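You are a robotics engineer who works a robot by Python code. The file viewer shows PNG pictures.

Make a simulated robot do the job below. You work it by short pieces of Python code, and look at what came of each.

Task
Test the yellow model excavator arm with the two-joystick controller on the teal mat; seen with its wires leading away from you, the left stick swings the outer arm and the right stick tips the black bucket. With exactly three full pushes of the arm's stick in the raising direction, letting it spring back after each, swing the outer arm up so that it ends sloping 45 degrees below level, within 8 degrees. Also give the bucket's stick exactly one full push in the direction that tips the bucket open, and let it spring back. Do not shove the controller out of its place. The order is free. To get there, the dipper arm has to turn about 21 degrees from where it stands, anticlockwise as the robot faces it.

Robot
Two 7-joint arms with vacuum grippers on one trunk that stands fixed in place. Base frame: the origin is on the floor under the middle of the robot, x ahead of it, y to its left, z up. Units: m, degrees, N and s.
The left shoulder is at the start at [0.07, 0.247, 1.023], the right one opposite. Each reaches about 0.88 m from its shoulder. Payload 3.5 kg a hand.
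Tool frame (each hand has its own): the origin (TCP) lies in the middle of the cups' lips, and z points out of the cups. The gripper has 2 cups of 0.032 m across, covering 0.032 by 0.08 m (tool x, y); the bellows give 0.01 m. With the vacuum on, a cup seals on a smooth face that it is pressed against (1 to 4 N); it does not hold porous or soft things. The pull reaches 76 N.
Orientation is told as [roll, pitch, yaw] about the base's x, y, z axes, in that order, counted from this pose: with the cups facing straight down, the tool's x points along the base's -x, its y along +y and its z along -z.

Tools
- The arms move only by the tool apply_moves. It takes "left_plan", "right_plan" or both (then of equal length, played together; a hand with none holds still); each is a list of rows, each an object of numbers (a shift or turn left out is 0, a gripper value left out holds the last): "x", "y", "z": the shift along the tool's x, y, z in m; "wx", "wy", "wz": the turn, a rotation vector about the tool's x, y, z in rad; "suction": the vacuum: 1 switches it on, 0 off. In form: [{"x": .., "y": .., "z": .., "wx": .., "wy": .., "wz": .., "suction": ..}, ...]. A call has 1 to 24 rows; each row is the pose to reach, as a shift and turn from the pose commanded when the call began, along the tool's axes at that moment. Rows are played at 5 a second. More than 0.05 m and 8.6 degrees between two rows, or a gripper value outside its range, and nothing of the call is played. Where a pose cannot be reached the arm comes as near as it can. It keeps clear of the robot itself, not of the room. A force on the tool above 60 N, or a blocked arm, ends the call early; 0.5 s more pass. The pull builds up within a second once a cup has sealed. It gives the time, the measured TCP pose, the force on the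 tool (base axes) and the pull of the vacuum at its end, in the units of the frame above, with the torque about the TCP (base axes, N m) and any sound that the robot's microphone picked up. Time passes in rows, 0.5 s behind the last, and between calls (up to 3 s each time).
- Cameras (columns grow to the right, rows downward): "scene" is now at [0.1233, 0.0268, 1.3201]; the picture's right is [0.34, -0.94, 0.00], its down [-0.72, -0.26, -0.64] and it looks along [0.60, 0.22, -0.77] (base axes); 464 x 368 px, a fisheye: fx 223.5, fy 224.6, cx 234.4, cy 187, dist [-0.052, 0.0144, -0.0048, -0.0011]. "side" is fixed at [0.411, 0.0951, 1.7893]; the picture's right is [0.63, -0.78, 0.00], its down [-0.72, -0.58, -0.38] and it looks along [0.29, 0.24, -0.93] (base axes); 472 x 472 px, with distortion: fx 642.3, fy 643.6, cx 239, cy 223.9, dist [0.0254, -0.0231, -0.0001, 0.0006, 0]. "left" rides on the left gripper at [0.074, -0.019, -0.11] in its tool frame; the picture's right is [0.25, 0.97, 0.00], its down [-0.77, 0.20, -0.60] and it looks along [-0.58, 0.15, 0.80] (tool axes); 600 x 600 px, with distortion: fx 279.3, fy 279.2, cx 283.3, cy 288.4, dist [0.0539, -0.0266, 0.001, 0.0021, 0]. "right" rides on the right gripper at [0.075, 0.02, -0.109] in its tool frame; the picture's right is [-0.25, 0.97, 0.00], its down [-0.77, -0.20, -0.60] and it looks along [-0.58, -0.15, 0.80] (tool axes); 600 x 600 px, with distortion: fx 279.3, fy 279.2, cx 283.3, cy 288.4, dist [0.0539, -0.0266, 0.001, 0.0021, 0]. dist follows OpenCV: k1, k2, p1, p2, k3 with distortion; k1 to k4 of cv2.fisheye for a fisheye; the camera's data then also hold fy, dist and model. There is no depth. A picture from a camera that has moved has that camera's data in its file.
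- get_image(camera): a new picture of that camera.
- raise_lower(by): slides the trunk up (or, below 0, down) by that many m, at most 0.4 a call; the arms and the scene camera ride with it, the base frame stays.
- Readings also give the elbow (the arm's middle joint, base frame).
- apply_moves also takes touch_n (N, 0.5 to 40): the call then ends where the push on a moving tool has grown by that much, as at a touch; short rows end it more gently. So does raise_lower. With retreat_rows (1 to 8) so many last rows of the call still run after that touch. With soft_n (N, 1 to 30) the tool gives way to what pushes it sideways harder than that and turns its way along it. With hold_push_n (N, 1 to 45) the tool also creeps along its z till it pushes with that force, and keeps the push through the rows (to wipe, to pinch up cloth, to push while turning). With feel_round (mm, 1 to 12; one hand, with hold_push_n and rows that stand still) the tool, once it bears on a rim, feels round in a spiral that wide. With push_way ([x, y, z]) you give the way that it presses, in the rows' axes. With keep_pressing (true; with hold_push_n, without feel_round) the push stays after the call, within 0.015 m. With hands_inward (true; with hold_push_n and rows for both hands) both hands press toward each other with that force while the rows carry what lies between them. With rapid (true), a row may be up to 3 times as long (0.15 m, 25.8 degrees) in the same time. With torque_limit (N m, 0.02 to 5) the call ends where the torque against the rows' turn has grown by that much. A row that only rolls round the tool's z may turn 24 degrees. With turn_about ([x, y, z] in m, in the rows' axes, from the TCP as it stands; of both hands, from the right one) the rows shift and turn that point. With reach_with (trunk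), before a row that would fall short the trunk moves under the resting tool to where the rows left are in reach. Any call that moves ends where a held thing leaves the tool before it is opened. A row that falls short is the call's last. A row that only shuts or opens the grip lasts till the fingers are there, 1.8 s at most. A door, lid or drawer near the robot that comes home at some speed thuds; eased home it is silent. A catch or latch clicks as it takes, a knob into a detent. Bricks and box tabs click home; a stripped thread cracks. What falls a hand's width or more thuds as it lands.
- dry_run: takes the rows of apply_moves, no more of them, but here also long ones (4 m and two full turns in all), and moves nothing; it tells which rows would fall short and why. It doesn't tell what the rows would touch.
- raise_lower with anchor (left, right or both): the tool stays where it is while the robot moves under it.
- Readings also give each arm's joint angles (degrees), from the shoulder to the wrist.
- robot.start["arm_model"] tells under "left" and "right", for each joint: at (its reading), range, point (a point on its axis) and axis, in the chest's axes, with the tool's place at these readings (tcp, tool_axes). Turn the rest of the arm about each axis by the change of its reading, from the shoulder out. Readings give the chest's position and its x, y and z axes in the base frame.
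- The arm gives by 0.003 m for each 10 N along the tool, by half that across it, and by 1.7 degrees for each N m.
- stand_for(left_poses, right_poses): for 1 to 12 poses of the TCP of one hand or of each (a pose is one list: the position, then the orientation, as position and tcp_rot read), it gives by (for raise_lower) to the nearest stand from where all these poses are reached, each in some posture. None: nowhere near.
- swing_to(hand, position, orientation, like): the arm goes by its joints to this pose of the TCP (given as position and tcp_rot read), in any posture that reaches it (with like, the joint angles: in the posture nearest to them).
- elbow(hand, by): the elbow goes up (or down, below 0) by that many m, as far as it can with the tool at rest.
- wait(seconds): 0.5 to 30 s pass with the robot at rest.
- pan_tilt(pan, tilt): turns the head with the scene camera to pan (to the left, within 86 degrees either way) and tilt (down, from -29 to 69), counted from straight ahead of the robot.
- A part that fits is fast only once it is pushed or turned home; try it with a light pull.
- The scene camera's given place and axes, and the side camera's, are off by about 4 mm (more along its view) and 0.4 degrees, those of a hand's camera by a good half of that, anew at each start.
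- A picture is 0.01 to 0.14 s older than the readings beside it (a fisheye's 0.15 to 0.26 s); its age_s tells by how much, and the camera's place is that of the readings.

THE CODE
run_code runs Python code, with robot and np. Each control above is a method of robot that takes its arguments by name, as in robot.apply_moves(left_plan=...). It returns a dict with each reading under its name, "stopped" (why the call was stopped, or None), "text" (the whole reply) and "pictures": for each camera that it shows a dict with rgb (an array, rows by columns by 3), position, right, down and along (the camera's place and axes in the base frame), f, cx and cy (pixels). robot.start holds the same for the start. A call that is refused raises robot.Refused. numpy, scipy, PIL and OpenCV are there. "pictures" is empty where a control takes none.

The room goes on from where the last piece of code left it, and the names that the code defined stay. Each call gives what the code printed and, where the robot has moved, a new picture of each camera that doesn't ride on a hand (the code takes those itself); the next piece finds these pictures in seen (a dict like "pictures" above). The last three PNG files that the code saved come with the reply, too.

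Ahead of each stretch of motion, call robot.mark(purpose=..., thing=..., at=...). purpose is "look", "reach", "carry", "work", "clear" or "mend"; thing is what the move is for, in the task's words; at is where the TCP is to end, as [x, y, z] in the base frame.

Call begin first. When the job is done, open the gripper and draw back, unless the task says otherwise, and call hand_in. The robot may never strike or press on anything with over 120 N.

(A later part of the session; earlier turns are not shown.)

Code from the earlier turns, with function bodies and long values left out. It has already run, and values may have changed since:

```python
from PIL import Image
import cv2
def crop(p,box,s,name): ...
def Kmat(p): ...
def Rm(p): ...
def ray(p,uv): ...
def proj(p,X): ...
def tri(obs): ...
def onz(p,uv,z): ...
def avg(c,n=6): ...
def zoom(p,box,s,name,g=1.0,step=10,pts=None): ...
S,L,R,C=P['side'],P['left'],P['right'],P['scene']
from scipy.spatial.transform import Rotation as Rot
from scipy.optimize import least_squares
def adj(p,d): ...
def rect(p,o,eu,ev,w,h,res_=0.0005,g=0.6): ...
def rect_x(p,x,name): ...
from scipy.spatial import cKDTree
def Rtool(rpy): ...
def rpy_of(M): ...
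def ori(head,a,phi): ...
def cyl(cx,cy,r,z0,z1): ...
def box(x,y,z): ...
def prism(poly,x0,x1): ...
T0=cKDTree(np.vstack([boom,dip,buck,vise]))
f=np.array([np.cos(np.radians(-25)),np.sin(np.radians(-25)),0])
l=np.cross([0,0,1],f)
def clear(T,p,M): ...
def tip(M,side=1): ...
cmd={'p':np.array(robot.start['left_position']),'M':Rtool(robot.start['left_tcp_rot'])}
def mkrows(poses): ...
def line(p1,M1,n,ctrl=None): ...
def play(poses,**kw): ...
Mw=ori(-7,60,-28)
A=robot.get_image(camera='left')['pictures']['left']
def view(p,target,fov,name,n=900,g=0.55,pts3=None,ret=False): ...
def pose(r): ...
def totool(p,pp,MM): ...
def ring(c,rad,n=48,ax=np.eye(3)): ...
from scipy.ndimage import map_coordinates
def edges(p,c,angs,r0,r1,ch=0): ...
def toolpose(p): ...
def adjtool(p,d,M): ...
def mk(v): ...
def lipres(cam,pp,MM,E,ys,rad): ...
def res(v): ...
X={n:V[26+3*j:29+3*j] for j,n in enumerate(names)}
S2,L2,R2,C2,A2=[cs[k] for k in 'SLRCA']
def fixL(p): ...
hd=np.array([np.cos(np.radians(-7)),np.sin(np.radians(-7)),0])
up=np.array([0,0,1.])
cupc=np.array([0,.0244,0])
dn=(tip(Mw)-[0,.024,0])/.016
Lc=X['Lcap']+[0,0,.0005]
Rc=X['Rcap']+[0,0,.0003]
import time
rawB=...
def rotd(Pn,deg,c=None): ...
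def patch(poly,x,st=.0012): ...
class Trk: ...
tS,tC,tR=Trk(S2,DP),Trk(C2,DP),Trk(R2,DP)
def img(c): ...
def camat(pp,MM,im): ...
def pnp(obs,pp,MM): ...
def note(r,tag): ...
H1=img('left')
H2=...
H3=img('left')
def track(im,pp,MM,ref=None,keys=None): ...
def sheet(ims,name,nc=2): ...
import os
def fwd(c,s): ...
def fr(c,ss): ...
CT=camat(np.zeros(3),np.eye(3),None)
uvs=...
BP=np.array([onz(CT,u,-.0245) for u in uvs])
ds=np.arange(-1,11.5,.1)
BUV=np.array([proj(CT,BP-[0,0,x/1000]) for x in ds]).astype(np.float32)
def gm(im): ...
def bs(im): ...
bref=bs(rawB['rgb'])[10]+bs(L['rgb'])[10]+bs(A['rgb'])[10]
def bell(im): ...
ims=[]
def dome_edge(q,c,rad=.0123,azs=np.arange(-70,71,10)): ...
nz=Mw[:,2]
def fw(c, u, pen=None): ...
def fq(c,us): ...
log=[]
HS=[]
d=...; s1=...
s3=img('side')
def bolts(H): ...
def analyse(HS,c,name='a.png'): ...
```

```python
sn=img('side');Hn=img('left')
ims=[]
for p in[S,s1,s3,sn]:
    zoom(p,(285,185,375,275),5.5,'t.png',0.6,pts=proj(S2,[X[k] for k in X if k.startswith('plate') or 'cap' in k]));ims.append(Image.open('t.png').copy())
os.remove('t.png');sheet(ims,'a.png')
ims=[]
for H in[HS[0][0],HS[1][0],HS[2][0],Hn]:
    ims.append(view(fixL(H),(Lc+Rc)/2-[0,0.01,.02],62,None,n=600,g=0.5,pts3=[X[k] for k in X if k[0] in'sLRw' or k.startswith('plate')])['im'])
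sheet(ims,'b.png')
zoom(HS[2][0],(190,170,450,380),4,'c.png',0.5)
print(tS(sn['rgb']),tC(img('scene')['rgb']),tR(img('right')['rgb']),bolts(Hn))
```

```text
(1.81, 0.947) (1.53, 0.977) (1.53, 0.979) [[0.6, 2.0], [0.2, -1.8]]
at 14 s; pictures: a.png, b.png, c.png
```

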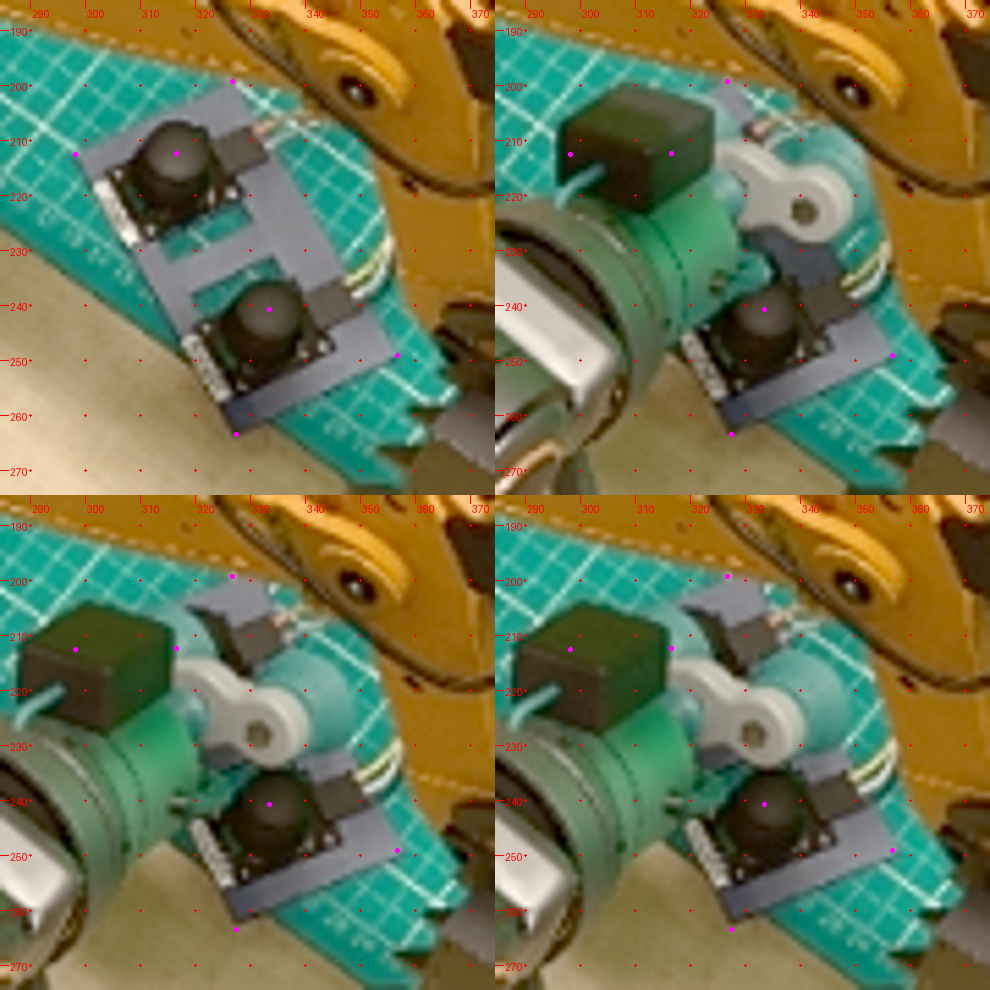

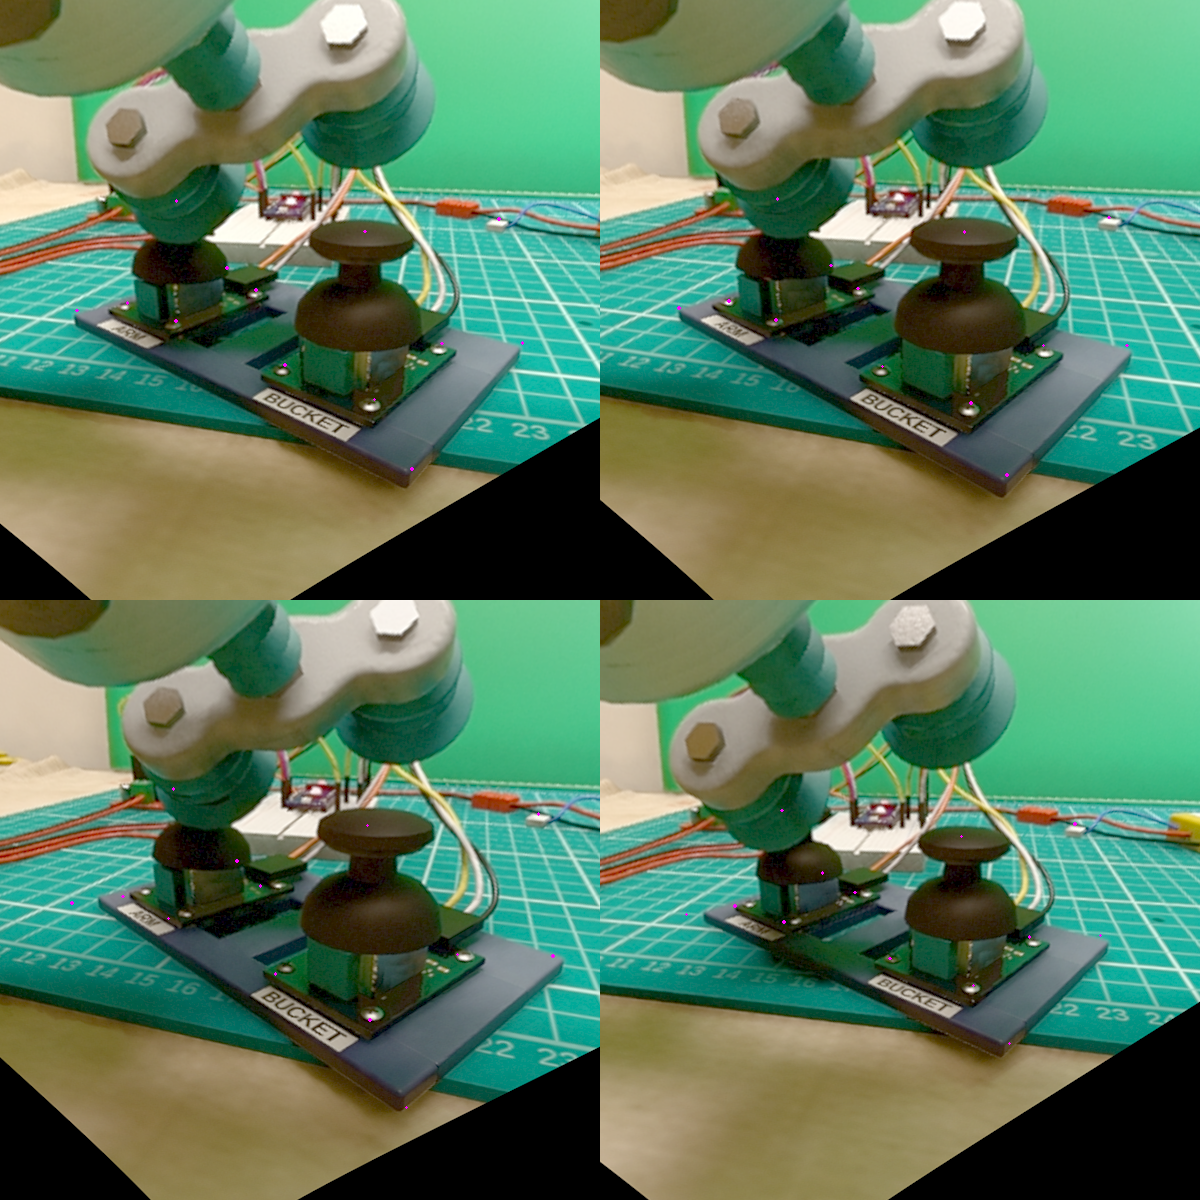

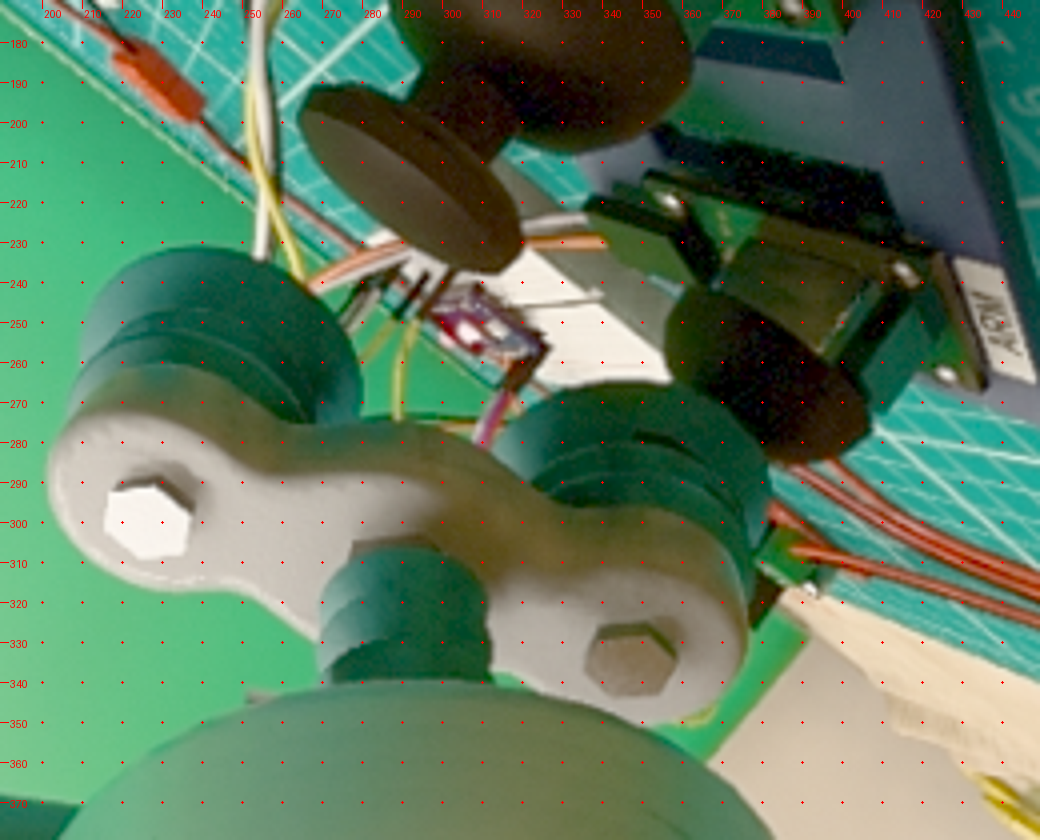

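```python
HS3=HS
ims=[]
for H in[HS[0][0],HS[1][0],HS[2][0],Hn]:
    zoom(H,(300,200,440,320),4.2,'t.png',0.4);ims.append(Image.open('t.png').copy())
os.remove('t.png');sheet(ims,'a.png')
zoom(HS[2][0],(220,20,470,290),4,'b.png',0.5)
zoom(Hn,(220,20,470,290),4,'c.png',0.5)
```

```text
at 14 s; pictures: a.png, b.png, c.png
```

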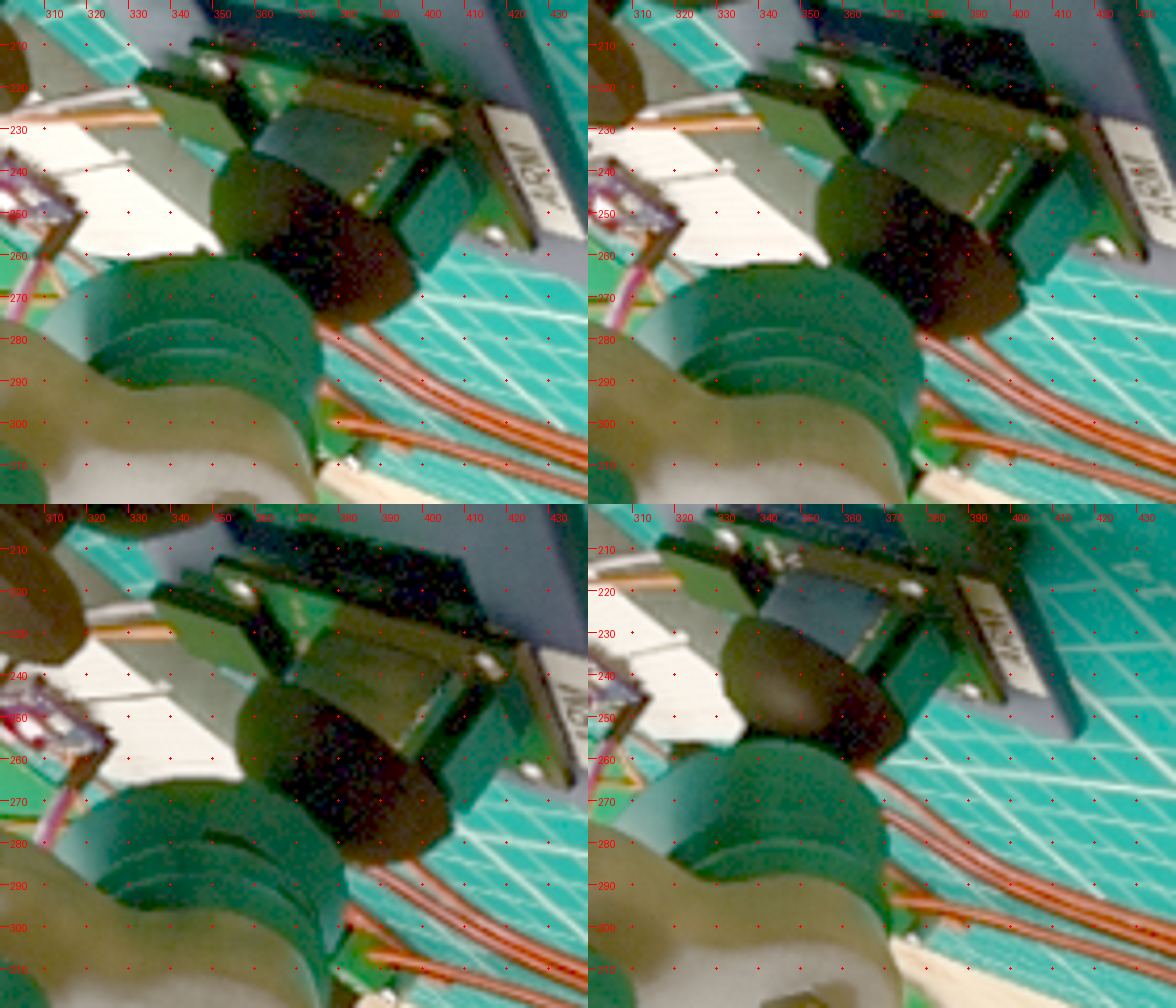

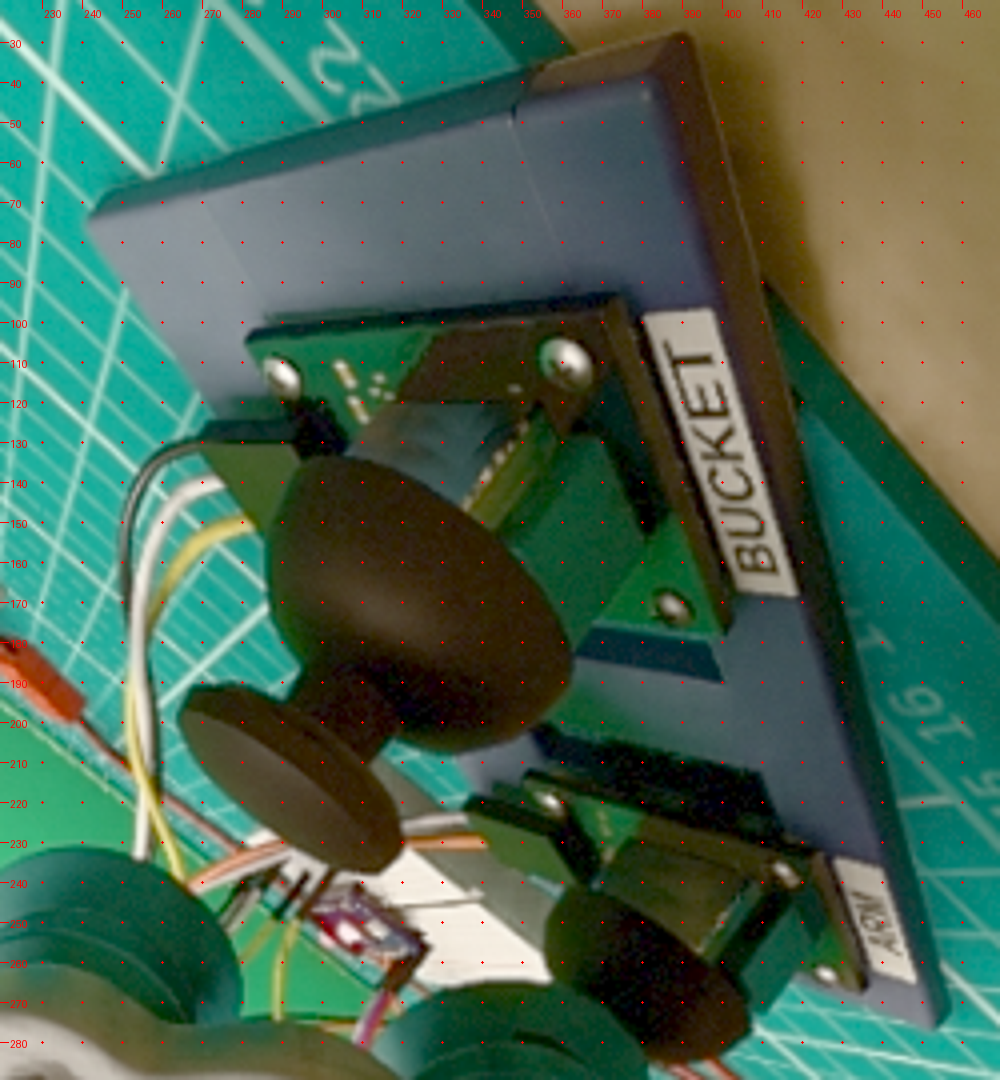

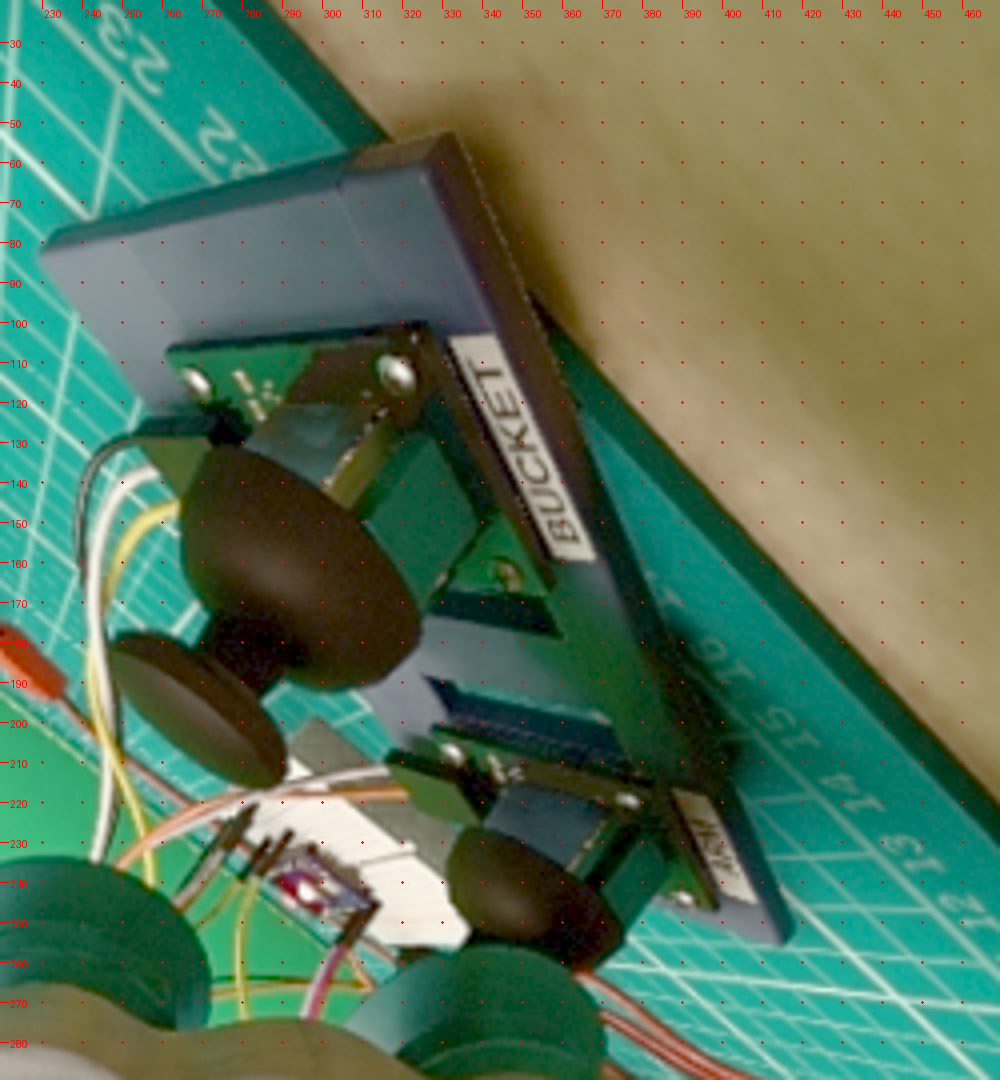

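```python
obsF={'sRfr':(290.5,113.3),'sRnr':(361,110.5),'sRnl':(387.7,171),'sLfr':(356.8,219.8),'sLnr':(415.7,237.7),'sLnl':(426,262.8),'plate near right':(383,38),'plate far right':(242,73.8),'plate near left':(453,276.5),'Rcap':(291.3,215)}
obsN={'sRfr':(268.3,114.3),'sRnr':(318.6,112.5),'sRnl':(346,162.8),'sLfr':(332.7,207.7),'sLnr':(376.4,219.6),'sLnl':(390.3,244),'plate near right':(326,60),'plate far right':(230,83),'plate near left':(414.5,255),'Rcap':(267.7,197.3)}
c0=(Lc+Rc)/2
def Tc(v,Pn): return (np.array(Pn)-c0)@Rot.from_euler('z',v[2]).as_matrix().T+c0+[v[0],v[1],0]
def fitboth(obs,pp,MM,sp=.001):
    def rs(v):
        q=camat(pp+v[:3],Rot.from_rotvec(v[3:6]).as_matrix()@MM,None)
        return np.concatenate([(proj(q,Tc(v[6:],[X[k] for k in obs]))-np.array(list(obs.values()))).ravel()/.7,v[:3]/sp,v[3:6]/.003])
    s=least_squares(rs,np.zeros(9),x_scale=.001);return pp+s.x[:3],Rot.from_rotvec(s.x[3:6]).as_matrix()@MM,s.x[6:],np.abs(s.fun).max()
def stick(c,th,ph=0,hp=.0215,yaw=0):
    prof=[(.0122,-.0178),(.0118,-.0150),(.0105,-.012),(.008,-.0092),(.004,-.0075),(.004,-.005),(.0097,-.002),(.0097,0),(.005,.0012)]
    Pn=np.vstack([ring([0,0,z+hp],rr,32) for rr,z in prof])
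    Rz=Rot.from_euler('z',yaw).as_matrix()
    return Pn@Rot.from_rotvec(np.radians(th)*(Rz@l)-np.radians(ph)*(Rz@f)).as_matrix().T+c-[0,0,hp]
out={}
for nm,H,ob in[('F',HS[2][0],obsF),('N',Hn,obsN)]:
    p,M,v,e=fitboth(ob,*toolpose(H));out[nm]=(p,M,v)
    print(nm,p.round(4),v[:2]*1000,np.degrees(v[2]),e,(Tc(v,Lc)-Lc)*1000,(Tc(v,Rc)-Rc)*1000)
p,M,v=out['F'];q=camat(p,M,HS[2][0]['rgb'])
ims=[view(q,Tc(v,Rc)-[0,0,.01],32,None,n=520,g=0.4,pts3=stick(Tc(v,Rc),0))['im']]
for th in[8,13,18]:
    ims.append(view(q,Tc(v,Lc)-[0,0,.01],20,None,n=520,g=0.4,pts3=stick(Tc(v,Lc),th,yaw=v[2]))['im'])
sheet(ims,'a.png')
view(q,Tc(v,Lc)-[0,0,.01],24,'b.png',g=0.4);
```

```text
F [0.8451 0.2253 0.8106] [ 5.14202807 -1.46654215] -3.395747951392059 1.8101731489330015 [ 6.64626206 -2.22097922  0.        ] [ 3.63779408 -0.71210508  0.        ]
N [0.8206 0.2323 0.8156] [ 3.55947938 -1.37828095] -3.3960995433329324 1.5984822406429162 [ 5.06386676 -2.13280072  0.        ] [ 2.055092   -0.62376117  0.        ]
at 14 s; pictures: a.png, b.png
```

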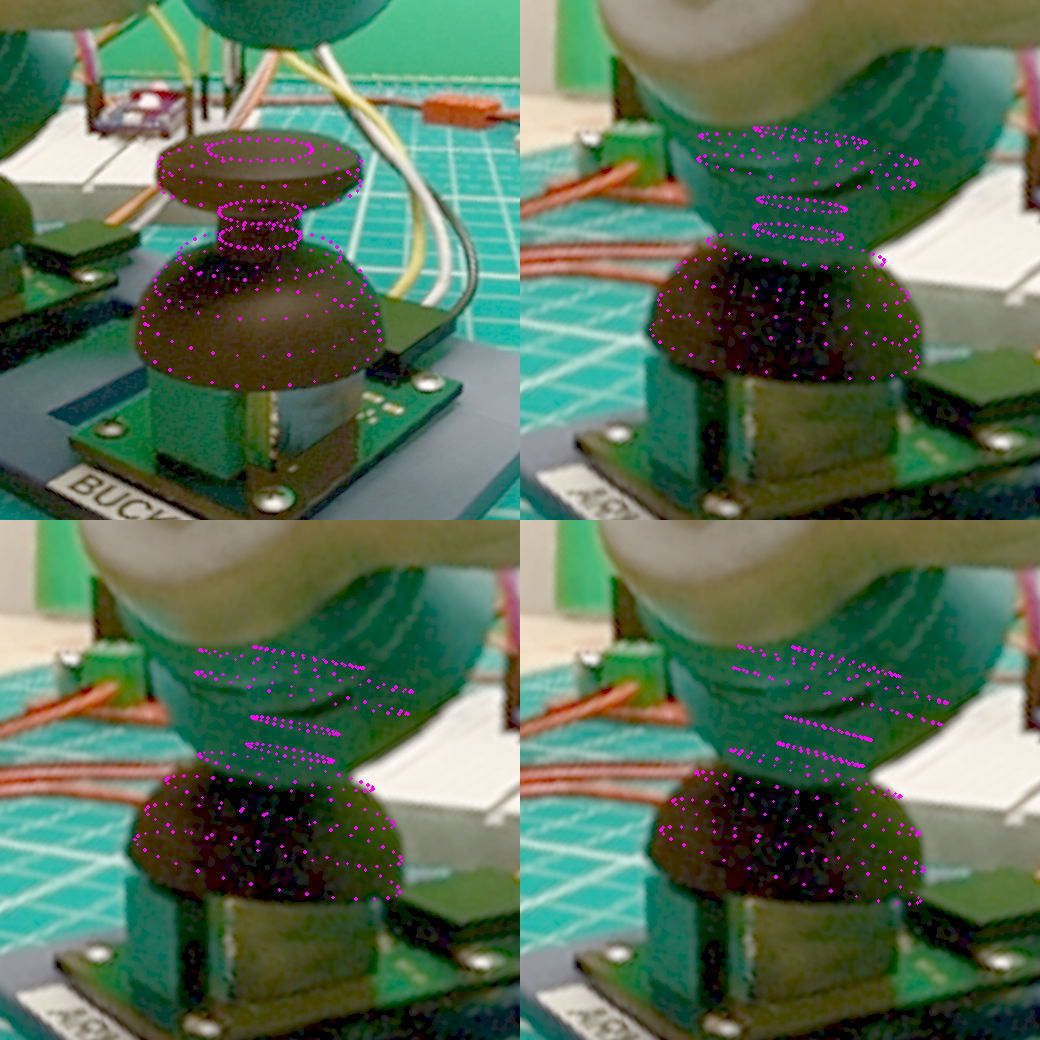

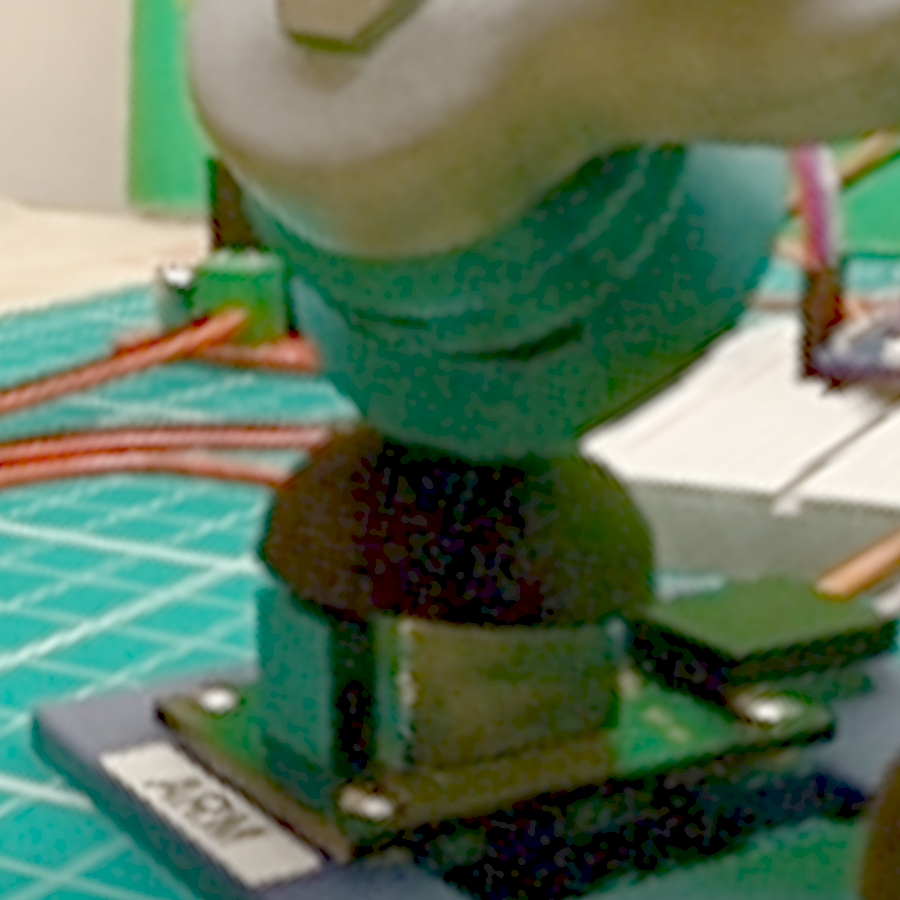

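```python
prof=np.array([(.0122,-.0178),(.0118,-.0150),(.0102,-.012),(.0072,-.0095),(.004,-.0083),(.004,-.005),(.0097,-.002),(.0097,0),(.005,.0012),(0,.0016)])
pr2=np.vstack([np.linspace(a,b,8,endpoint=False) for a,b in zip(prof[:-1],prof[1:])])
def stickd(c,th,yaw=0,hp=.0215):
    Pn=np.vstack([ring([0,0,z+hp],rr,72) for rr,z in pr2]);Rz=Rot.from_euler('z',yaw).as_matrix()
    return Pn@Rot.from_rotvec(np.radians(th)*(Rz@l)).as_matrix().T+c-[0,0,hp],np.repeat(pr2,72,0)
def incup(W,p,M,rock):
    pv=np.array([0,0,-.02]);return ((W-p)@M-pv)@Rot.from_euler('x',-rock).as_matrix()+pv-cupc
f0=fwd(Lc,0)
cases=[('H2 none',track(H2['rgb'],*toolpose(H2))[0],Mw,0,0,None),
('3.9 none',f0+(3.9*f-.8*l+.3*up)/1e3,Mw,0,0,None),('6.7',f0+(6.7*f-.4*l)/1e3,Mw,1.2,1.2,None),('8.8',f0+(8.8*f-.8*l-.1*up)/1e3,Mw,3.2,5,None),
('u4.5',fw(Lc,0)+(5.8*f+.1*l+.2*up)/1e3,Mw,4.4,6,None),('u7',fw(Lc,0)+(8.9*f-.1*l+.2*up)/1e3,Mw,8.4,9,None),('F',out['F'][0],out['F'][1],12.6,11,out['F'][2])]
for nm,p,M,px,th,v in cases:
    v=np.zeros(3) if v is None else v
    W,lab=stickd(Tc(v,Lc),th,v[2]);c=incup(W,p,M,px/2/1.73/24.4)*1000
    rr=np.hypot(c[:,0],c[:,1]);m=c[:,2]<-.05
    Rs=(c[m]**2).sum(1)/(-2*c[m,2]);i=Rs.argmin()
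    low=lab[:,1]<-.005
    rg=ring([0,0,0],16,72);d,j=cKDTree(c[low]).query(rg)
    k=c[:,2].argmin();ml=low&(rr<16);kk=c[ml,2].argmin()
    print(nm,'| sphere R %.1f at'%Rs[i],(lab[m][i]*1e3).round(1),'| deepest',c[k].round(1),'| lip-dome %.1f'%d.min(),'| stem/dome in face',c[ml][kk].round(1),(lab[ml][kk]*1e3).round(1),'| cap centre',c[np.abs(lab[:,1])<1e-6].mean(0).round(1))
```

```text
H2 none | sphere R 29.0 at [9.7 0. ] | deepest [11.4  7.6 -3.4] | lip-dome 4.3 | stem/dome in face [12.9  8.6  4.2] [ 4.  -5.4] | cap centre [6.9 5.6 5. ]
3.9 none | sphere R 13.3 at [9.7 0. ] | deepest [ 7.8  6.  -4.2] | lip-dome 2.8 | stem/dome in face [13.5  8.5  3.3] [ 6.4 -9.2] | cap centre [3.3 4.  4.2]
6.7 | sphere R 10.9 at [6.2 0.9] | deepest [ 8.3  6.4 -6. ] | lip-dome 1.6 | stem/dome in face [9.9 7.5 1.6] [ 4.  -5.4] | cap centre [4.  4.4 2.4]
8.8 | sphere R 10.5 at [6.8 0.7] | deepest [ 7.7  6.5 -6. ] | lip-dome 1.3 | stem/dome in face [9.7 7.7 1.5] [ 4.  -5.4] | cap centre [3.9 4.5 2.7]
u4.5 | sphere R 7.0 at [3.1 1.4] | deepest [ 8.8  4.9 -8.7] | lip-dome 0.1 | stem/dome in face [10.9  6.  -1.2] [ 4.  -5.4] | cap centre [5.1 2.8 0.1]
u7 | sphere R 7.9 at [3.8 1.3] | deepest [ 9.   5.4 -8.9] | lip-dome 0.2 | stem/dome in face [11.3  6.5 -1.5] [ 4.  -5.4] | cap centre [ 5.7  3.2 -0.1]
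F | sphere R 4.7 at [0.6 1.6] | deepest [  9.    3.9 -11.3] | lip-dome 0.1 | stem/dome in face [11.2  5.3 -3.9] [ 4.  -5.4] | cap centre [ 5.5  2.1 -2.4]
at 14 s; pictures: none, as the robot has not moved
```

```python
def sd(Wp,c,th,yaw,poly,hp=.0215):
    Rz=Rot.from_euler('z',yaw).as_matrix();q=(Wp-(c-[0,0,hp]))@Rot.from_rotvec(np.radians(th)*(Rz@l)).as_matrix()-[0,0,hp]
    rz=np.c_[np.hypot(q[:,0],q[:,1]),q[:,2]]*1000
    return np.array([-cv2.pointPolygonTest(poly,(float(a),float(b)),True) for a,b in rz]),rz,q*1000
def fromcup(c,p,M,rock):
    pv=np.array([0,0,-.02]);return ((c+cupc-pv)@Rot.from_euler('x',-rock).as_matrix().T+pv)@M.T+p
full=(np.vstack([prof,prof[::-1]*[-1,1]])*1000).astype(np.float32)
for rr,z in[(14,-2),(11,-3)]:
  print('ring',rr,z)
  for az in range(-45,136,15):
    c=np.array([[rr*np.cos(np.radians(az)),rr*np.sin(np.radians(az)),z]])/1000;o=[]
    for nm,p,M,px,th,v in cases:
        v=np.zeros(3) if v is None else v
        d,rz,q=sd(fromcup(c,p,M,px/2/1.73/24.4),Tc(v,Lc),th,v[2],full);o.append('%5.1f(%3.0f,%3.0f,%3.0f)'%(d[0],q[0]@f,q[0]@l,q[0,2]))
    print('%4d'%az,' '.join(o))
```

```text
ring 14 -2
 -45   9.5(  1,-15,  8)   7.4( -0,-16,  4)   7.0(  2,-16,  3)   7.2(  2,-16,  4)   4.6(  4,-13,  3)   5.0(  4,-13,  3)   3.5(  6,-11,  2)
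 -30   6.7( -1,-15,  5)   5.7( -2,-15,  1)   5.0( -0,-15,  1)   5.2(  0,-15,  1)   2.6(  2,-12, -0)   2.5(  3,-12,  0)   1.5(  4,-10, -1)
 -15   4.1( -3,-13,  2)   4.4( -4,-13, -2)   3.4( -2,-13, -2)   3.6( -2,-13, -2)   1.2( -0,-10, -3)   0.8(  1,-10, -2)   1.5(  2, -9, -4)
   0   1.7( -5,-10,  0)   3.2( -6,-11, -3)   2.3( -4,-10, -4)   2.5( -4,-11, -4)   1.9( -2, -8, -5)   1.4( -1, -8, -4)   2.0(  0, -6, -6)
  15   0.1( -7, -7, -1)   2.9( -8, -8, -5)   2.4( -6, -7, -5)   2.6( -5, -8, -5)   2.0( -4, -5, -6)   1.4( -3, -5, -6)  -0.2( -1, -4, -7)
  30  -0.9( -8, -4, -1)   2.7( -9, -4, -5)   2.1( -7, -4, -5)   2.3( -7, -4, -5)   1.4( -5, -2, -6)   0.9( -5, -2, -6)  -0.9( -3, -0, -8)
  45  -0.8( -9, -0, -1)   2.2(-10, -1, -4)   1.5( -8, -1, -5)   1.8( -8, -1, -5)   2.0( -6,  2, -6)   1.4( -6,  2, -6)   1.4( -4,  3, -7)
  60   0.7( -9,  3,  1)   1.3(-10,  2, -3)   0.8( -8,  3, -3)   1.0( -8,  3, -4)   1.8( -7,  5, -5)   1.3( -6,  5, -4)   2.7( -5,  6, -6)
  75   3.0( -9,  6,  3)   1.6(-10,  5, -1)   0.3( -8,  6, -1)   0.3( -8,  6, -2)   1.1( -7,  8, -3)   0.8( -7,  8, -2)   2.1( -6,  9, -4)
  90   5.7( -8,  9,  5)   2.9( -9,  8,  2)   2.0( -7,  8,  1)   1.8( -8,  8,  1)   2.7( -6, 11,  0)   2.7( -6, 11,  1)   3.3( -5, 12, -1)
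 105   8.7( -7, 10,  8)   5.3( -8, 10,  5)   4.8( -6, 10,  4)   4.7( -7, 10,  4)   5.0( -5, 12,  3)   5.3( -6, 12,  4)   5.2( -5, 14,  2)
 120  11.8( -5, 11, 11)   8.1( -6, 11,  8)   7.8( -5, 11,  7)   7.7( -5, 11,  7)   7.7( -4, 13,  6)   8.2( -4, 13,  7)   7.6( -4, 15,  5)
 135  14.6( -3, 11, 15)  10.9( -4, 11, 11)  10.7( -3, 11, 11)  10.7( -4, 11, 11)  10.4( -2, 13, 10)  11.0( -3, 13, 10)  10.1( -2, 15,  9)
ring 11 -3
 -45   9.3( -0,-13,  9)   6.3( -1,-14,  5)   5.8(  1,-13,  5)   6.0(  0,-13,  5)   4.0(  2,-10,  4)   4.5(  3,-10,  4)   2.8(  5, -9,  3)
 -30   7.0( -2,-12,  7)   4.4( -3,-13,  3)   3.6( -1,-12,  2)   3.8( -1,-13,  2)   1.5(  1,-10,  1)   1.9(  1,-10,  2)   0.1(  3, -8,  0)
 -15   4.9( -3,-11,  5)   2.7( -5,-11,  1)   1.6( -3,-11,  1)   1.8( -3,-11,  0)  -0.8( -1, -8, -1)  -0.4( -0, -8, -0)  -1.6(  2, -7, -2)
   0   3.1( -5, -9,  3)   1.5( -6, -9, -1)   0.2( -4, -9, -1)   0.4( -4, -9, -1)  -1.2( -2, -7, -2)  -1.7( -2, -6, -2)  -1.1( -0, -5, -3)
  15   2.0( -6, -6,  2)   0.5( -7, -7, -2)  -0.7( -5, -7, -2)  -0.4( -5, -7, -2)  -1.0( -4, -4, -3)  -1.6( -3, -4, -3)  -1.2( -2, -3, -4)
  30   1.6( -7, -4,  2)  -0.2( -8, -4, -2)  -0.9( -6, -4, -2)  -0.6( -6, -4, -2)  -1.0( -5, -2, -3)  -1.6( -4, -2, -3)  -1.3( -3, -0, -4)
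  45   1.9( -8, -1,  2)  -0.5( -9, -2, -1)  -1.4( -7, -1, -2)  -1.2( -7, -1, -2)  -1.1( -6,  1, -3)  -1.6( -5,  1, -2)  -0.5( -4,  2, -4)
  60   3.0( -8,  2,  3)  -0.4( -9,  1, -0)  -1.1( -7,  2, -1)  -1.4( -8,  1, -1)  -1.3( -6,  4, -2)  -1.8( -6,  4, -1)  -0.4( -4,  5, -3)
  75   4.7( -8,  4,  5)   1.2( -9,  3,  1)   0.6( -7,  4,  1)   0.4( -8,  4,  1)  -0.5( -6,  6, -0)  -0.1( -6,  6,  0)  -0.9( -5,  7, -1)
  90   6.8( -7,  6,  7)   3.3( -8,  5,  3)   2.7( -7,  6,  3)   2.5( -7,  5,  3)   1.8( -6,  8,  2)   2.2( -6,  8,  2)   1.0( -5,  9,  1)
 105   9.1( -6,  7,  9)   5.5( -8,  7,  6)   5.1( -6,  7,  5)   4.9( -6,  7,  5)   4.4( -5, 10,  4)   4.8( -5,  9,  5)   3.6( -4, 11,  3)
 120  11.5( -5,  8, 12)   7.8( -6,  7,  8)   7.5( -5,  8,  8)   7.4( -5,  8,  8)   6.9( -4, 10,  7)   7.4( -4, 10,  7)   6.1( -3, 12,  6)
 135  13.7( -4,  8, 14)  10.0( -5,  7, 11)   9.7( -3,  8, 10)   9.7( -4,  8, 10)   9.3( -3, 10,  9)   9.8( -3, 10, 10)   8.6( -2, 12,  8)
at 14 s; pictures: none, as the robot has not moved
```

```python
X0=dict(X);Lc0,Rc0,f00,l00=Lc.copy(),Rc.copy(),f.copy(),l.copy()
vN=out['N'][2]+[.0005,0,0]
for k in X:
    if k[0] in 'sLR' or k.startswith('plate'): X[k]=Tc(vN,X0[k])
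Lc,Rc=Tc(vN,Lc0),Tc(vN,Rc0);f=Rot.from_euler('z',vN[2]).apply(f00);l=np.cross(up,f);c00=c0.copy();c0=(Lc+Rc)/2
cmd['p']=cmd['p']+[-.0013,0,0]
obsB=dict(obsN);B=camat(out['N'][0]+[.0005,0,0],out['N'][1],Hn['rgb'])
az=np.radians(22);lp=cupc+[.0145*np.cos(az),.0145*np.sin(az),-.0016]
def th_(c,s,z,side=0):
    # lip point s mm ahead of the cap's middle, z mm above first touch
    return c+(s*f+side*l+(z+2.0)*up)/1000-Mw@lp
def tq(c,L_): return [(th_(c,*a),Mw) for a in L_]
dd=cmd['p']-th_(Lc,0,0);print(np.array([dd@f,dd@l,dd[2]])*1000,clear(T0,th_(Lc,20,-4),Mw),clear(T0,th_(Lc,-8,3),Mw))
robot.mark(purpose='reach',thing="the arm's stick (left stick)",at=th_(Lc,1,-2).tolist())
r=play(tq(Lc,[(-16.5,-3,1),(-13,2),(-7,2),(-3,-.3),(1,-2)]))
print(r['clock'],r['left_force'],r['left_position'],cmd['p'])
H=img('left');print(tS(img('side')['rgb']),tC(img('scene')['rgb']))
def analyse(HS,c,name='a.png',fov=26):
    ims=[]
    for H,s in HS:
        p0_,M0_=toolpose(H);p,M,q,e=track(H['rgb'],p0_,M0_);dd=p-th_(c,0,0)
        print(s,'along,left,up',(np.array([dd@f,dd@l,dd[2]])*1000).round(1),'pnp-read',((p-p0_)*1000).round(1),e,dome_edge(q,c),bolts(H))
        ims.append(view(q,c-[0,0,.008],fov,None,n=500 if len(HS)>1 else 800,g=0.45)['im'])
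    sheet(ims,name,min(2,len(HS)))
analyse([(H,1)],Lc)
```

```text
[-17.63869392  -7.16381164  -6.72114406] {'cups': 48, 'body': 32, 'cam': 33, 'wrist': 41} {'cups': 37, 'body': 25, 'cam': 50, 'wrist': 41}
15.3 [0.6, -0.3, 0.4] [0.8408, 0.2305, 0.8189] [0.84116578 0.22979786 0.81997208]
(1.79, 0.929) (1.57, 0.962)
1 along,left,up [ 2.1 -0.4 -1.8] pnp-read [ 0.8 -0.5  1.1] (7, np.float64(1.5)) (np.float64(-18.3), array([0.2, 0.1]), array([-3.3, -3.6])) [[-2.0, -6.4], [-2.2, 9.0]]
at 15 s; pictures: scene, side, a.png
```

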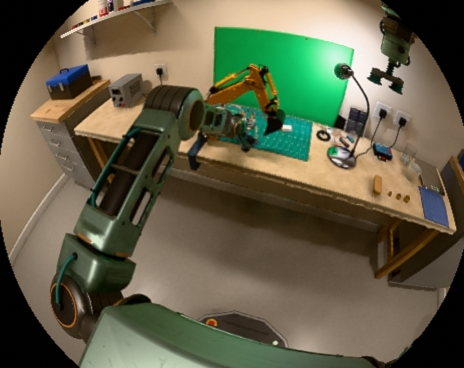

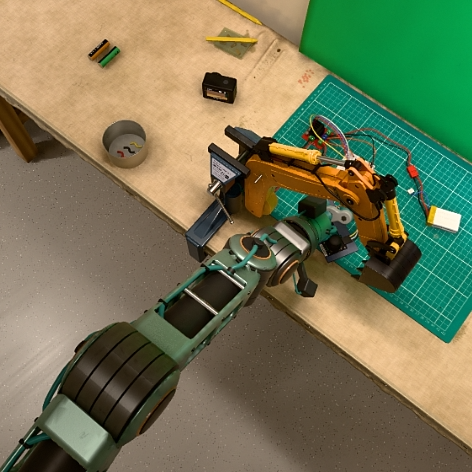

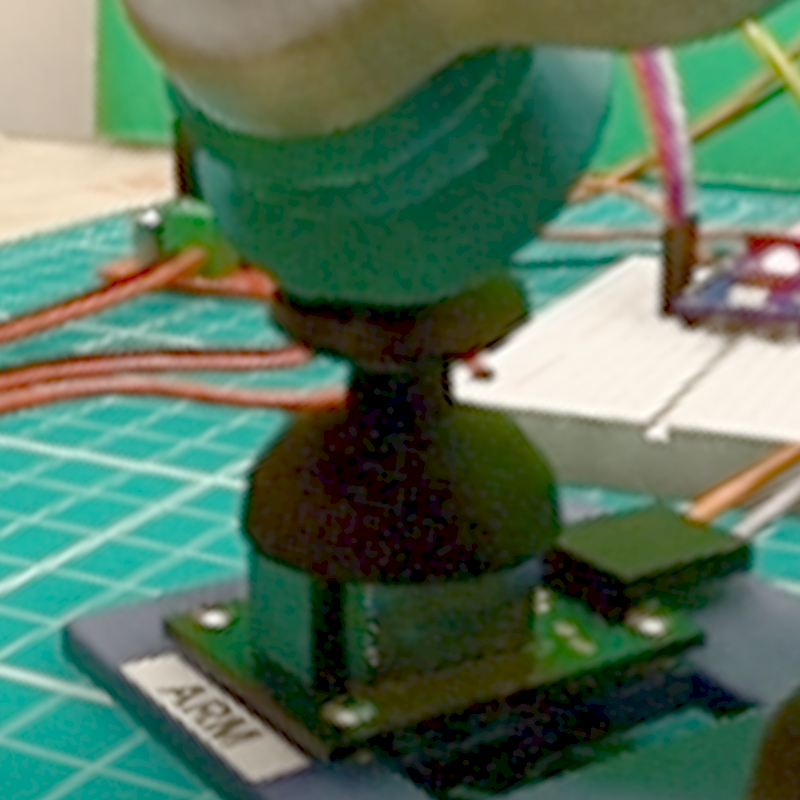

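```python
parts=[prof[0:5],prof[4:6],prof[5:10]]
def stick_parts(c,th,ph=0,hp=.0215):
    Rr=Rot.from_rotvec(np.radians(th)*l-np.radians(ph)*f).as_matrix()
    return [np.vstack([ring([0,0,z+hp],rr,16) for rr,z in pp])@Rr.T+c-[0,0,hp] for pp in parts]
ths=np.arange(-36,41,1.)
def prep(c): return [stick_parts(c,t) for t in ths]
SP=prep(Lc)
def fproj(q,W):
    c=(W-q['position'])@Rm(q).T;x=c[:,:2]/c[:,2:];r2=(x**2).sum(1,keepdims=True);k=q['dist']
    return x*(1+k[0]*r2+k[1]*r2**2)*q['f']+[q['cx'],q['cy']]
def tilt(q,c,SP,dbg=False):
    u0,v0=(fproj(q,np.array([c-[0,0,.008]]))[0]-50).astype(int)
    a=cv2.resize(cv2.GaussianBlur(q['rgb'][v0:v0+100,u0:u0+100].astype(np.float32),(0,0),.6),None,fx=3,fy=3,interpolation=cv2.INTER_LINEAR)
    w=np.clip((55-a[...,1])/25,-1,1);teal=np.clip((a[...,1]-a[...,0]-6)/10,0,1)
    w=np.where(w>0,w*(1-teal),w);w=np.where(a[...,0]>70,-1,w)
    sc=[]
    for sp in SP:
        m=np.zeros((300,300),np.uint8)
        for W in sp: cv2.fillConvexPoly(m,cv2.convexHull(np.round(((fproj(q,W)-[u0,v0]+.5)*3-.5)*16).astype(np.int32)),1,shift=4)
        sc.append(w[m>0].sum())
    if dbg: Image.fromarray(((w+1)*127).astype(np.uint8)).resize((600,600)).save('b.png')
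    return float(ths[np.argmax(sc)])
def htilt(H,c,SP,dbg=False):
    p,M,q,e=track(H['rgb'],*toolpose(H));return tilt(q,c,SP,dbg),q
t=time.time();th,q=htilt(H,Lc,SP);print(th,time.time()-t)
print(htilt(HS3[2][0],Lc,SP)[0],htilt(H,Lc,SP,True)[0])
view(q,Lc-[0,0,.008],26,'a.png',g=.45,pts3=np.vstack(stick_parts(Lc,th)))
zoom(img('side'),(260,140,440,320),5,'c.png',0.6)
```

```text
-2.0 0.058521270751953125
-9.0 -2.0
at 15 s; pictures: b.png, a.png, c.png
```

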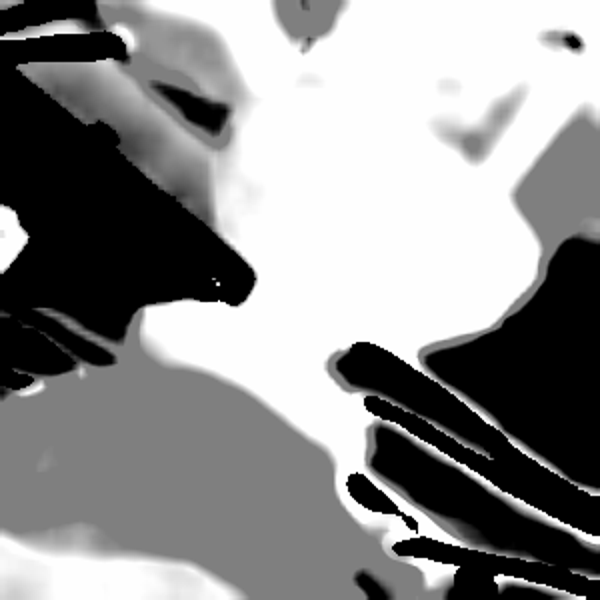

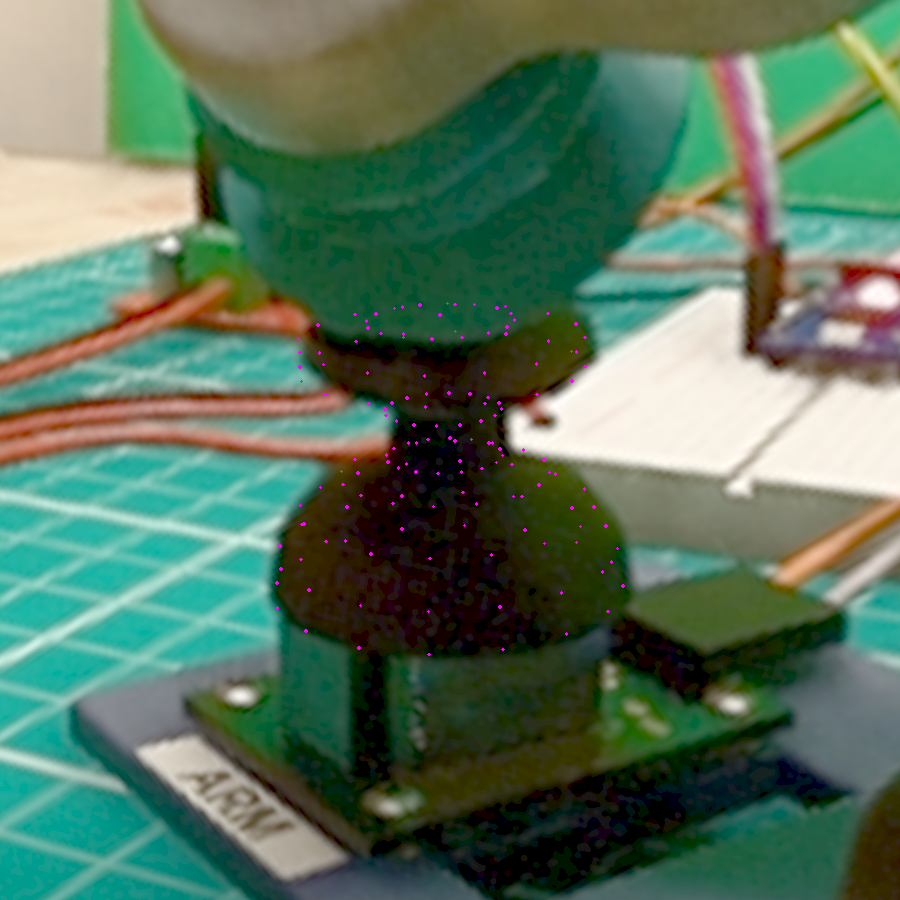

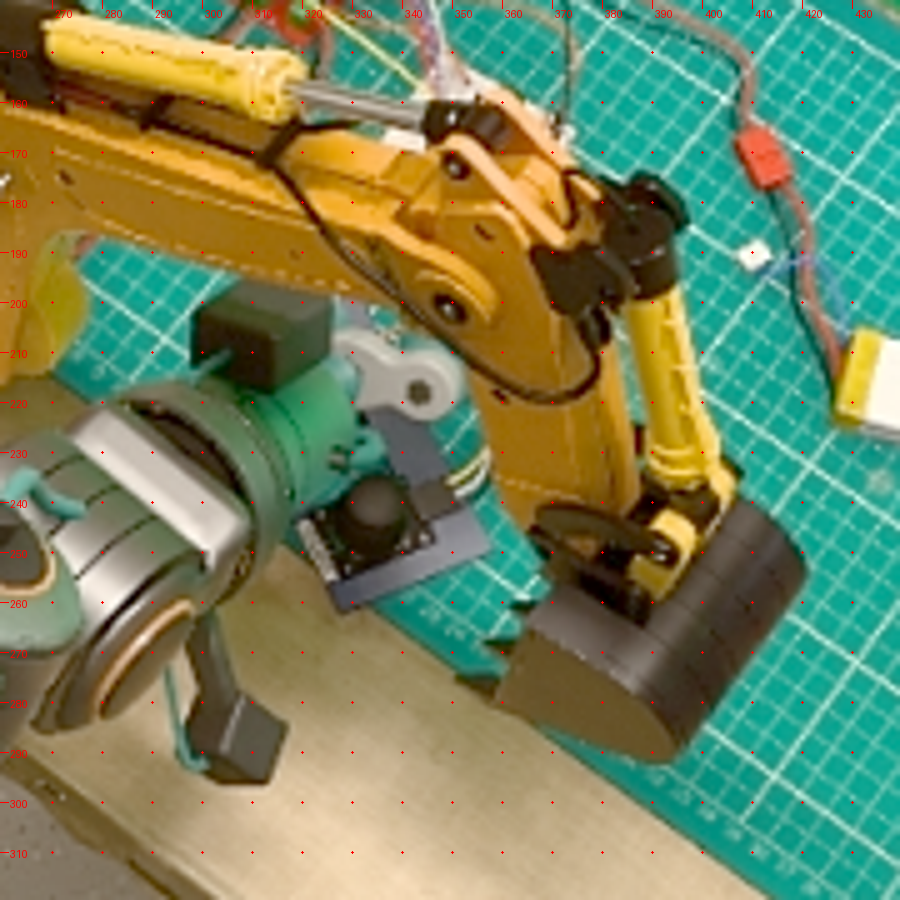

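```python
def onx(p,uv,x):
    o,d=ray(p,uv); return o+d*(x-o[0])/d[0]
poly=[onx(S2,u,.746)[1:] for u in[(346,274),(356,283),(374,292),(388,295),(396,289),(388,274),(366,262),(358,273)]]
BK=patch(poly,.746,.0015);tB=Trk(S2,BK)
print(tB(img('side')['rgb']))
obsB=dict(obsF);B=HS3[2][0]
print(track(H['rgb'],*toolpose(H))[3],htilt(H,Lc,SP)[0])
log=[];HS=[];prev=None
robot.mark(purpose='work',thing="the arm's stick (left stick)",at=th_(Lc,19.5,-3.6).tolist())
for seq in([(6,-2.3),(11,-2.6),(15.5,-3)],[(19.5,-3.6)],[(23,-4.2)]):
    r=play(tq(Lc,seq));note(r,seq[-1]);s=seq[-1][0]
    H=img('left');HS.append((H,s));th,q=htilt(H,Lc,SP);d=tB(img('side')['rgb']);log.append((th,d))
    if th<8 or d[0]>11 or np.linalg.norm(r['left_force'])>6 or (prev is not None and th-prev<4):break
    prev=th
r=play(tq(Lc,[(s-6,1.5),(2,3.5),(-7,2.5)]));note(r,'back')
s3=img('side');log.append((tB(s3['rgb']),tS(s3['rgb']),tC(img('scene')['rgb']),tR(img('right')['rgb'])))
HS.append((img('left'),-7))
for x in log:print(x)
analyse(HS,Lc,fov=30);HS4=HS
```

```text
(1.5, 0.981)
(7, np.float64(1.3)) -3.0
((15.5, -3), 16.3, [-1.2, 1.0, 1.3], [0.8537, 0.2242, 0.8185], None)
(21.0, (21.83, 0.53))
('back', 19.2, [-0.4, -0.8, -0.3], [0.8336, 0.2351, 0.8249], None)
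((34.92, 0.46), (33.21, 0.329), (36.02, 0.916), (35.14, 0.758))
15.5 along,left,up [15.2  0.  -1.9] pnp-read [ 0.7 -1.1  2.2] (6, np.float64(1.5)) (np.float64(-21.3), array([20.3, 17.5]), array([7. , 1.4])) [[-2.6, -5.8], [-2.0, 12.8]]
-7 along,left,up [-7.2 -0.1  3.1] pnp-read [-0.3 -0.7  0.4] (7, np.float64(1.2)) (np.float64(-18.3), array([-0.3,  1.8]), array([-2.7, -2.2])) [[0.2, 0.8], [0.0, -1.0]]
at 19 s; pictures: scene, side, a.png
```

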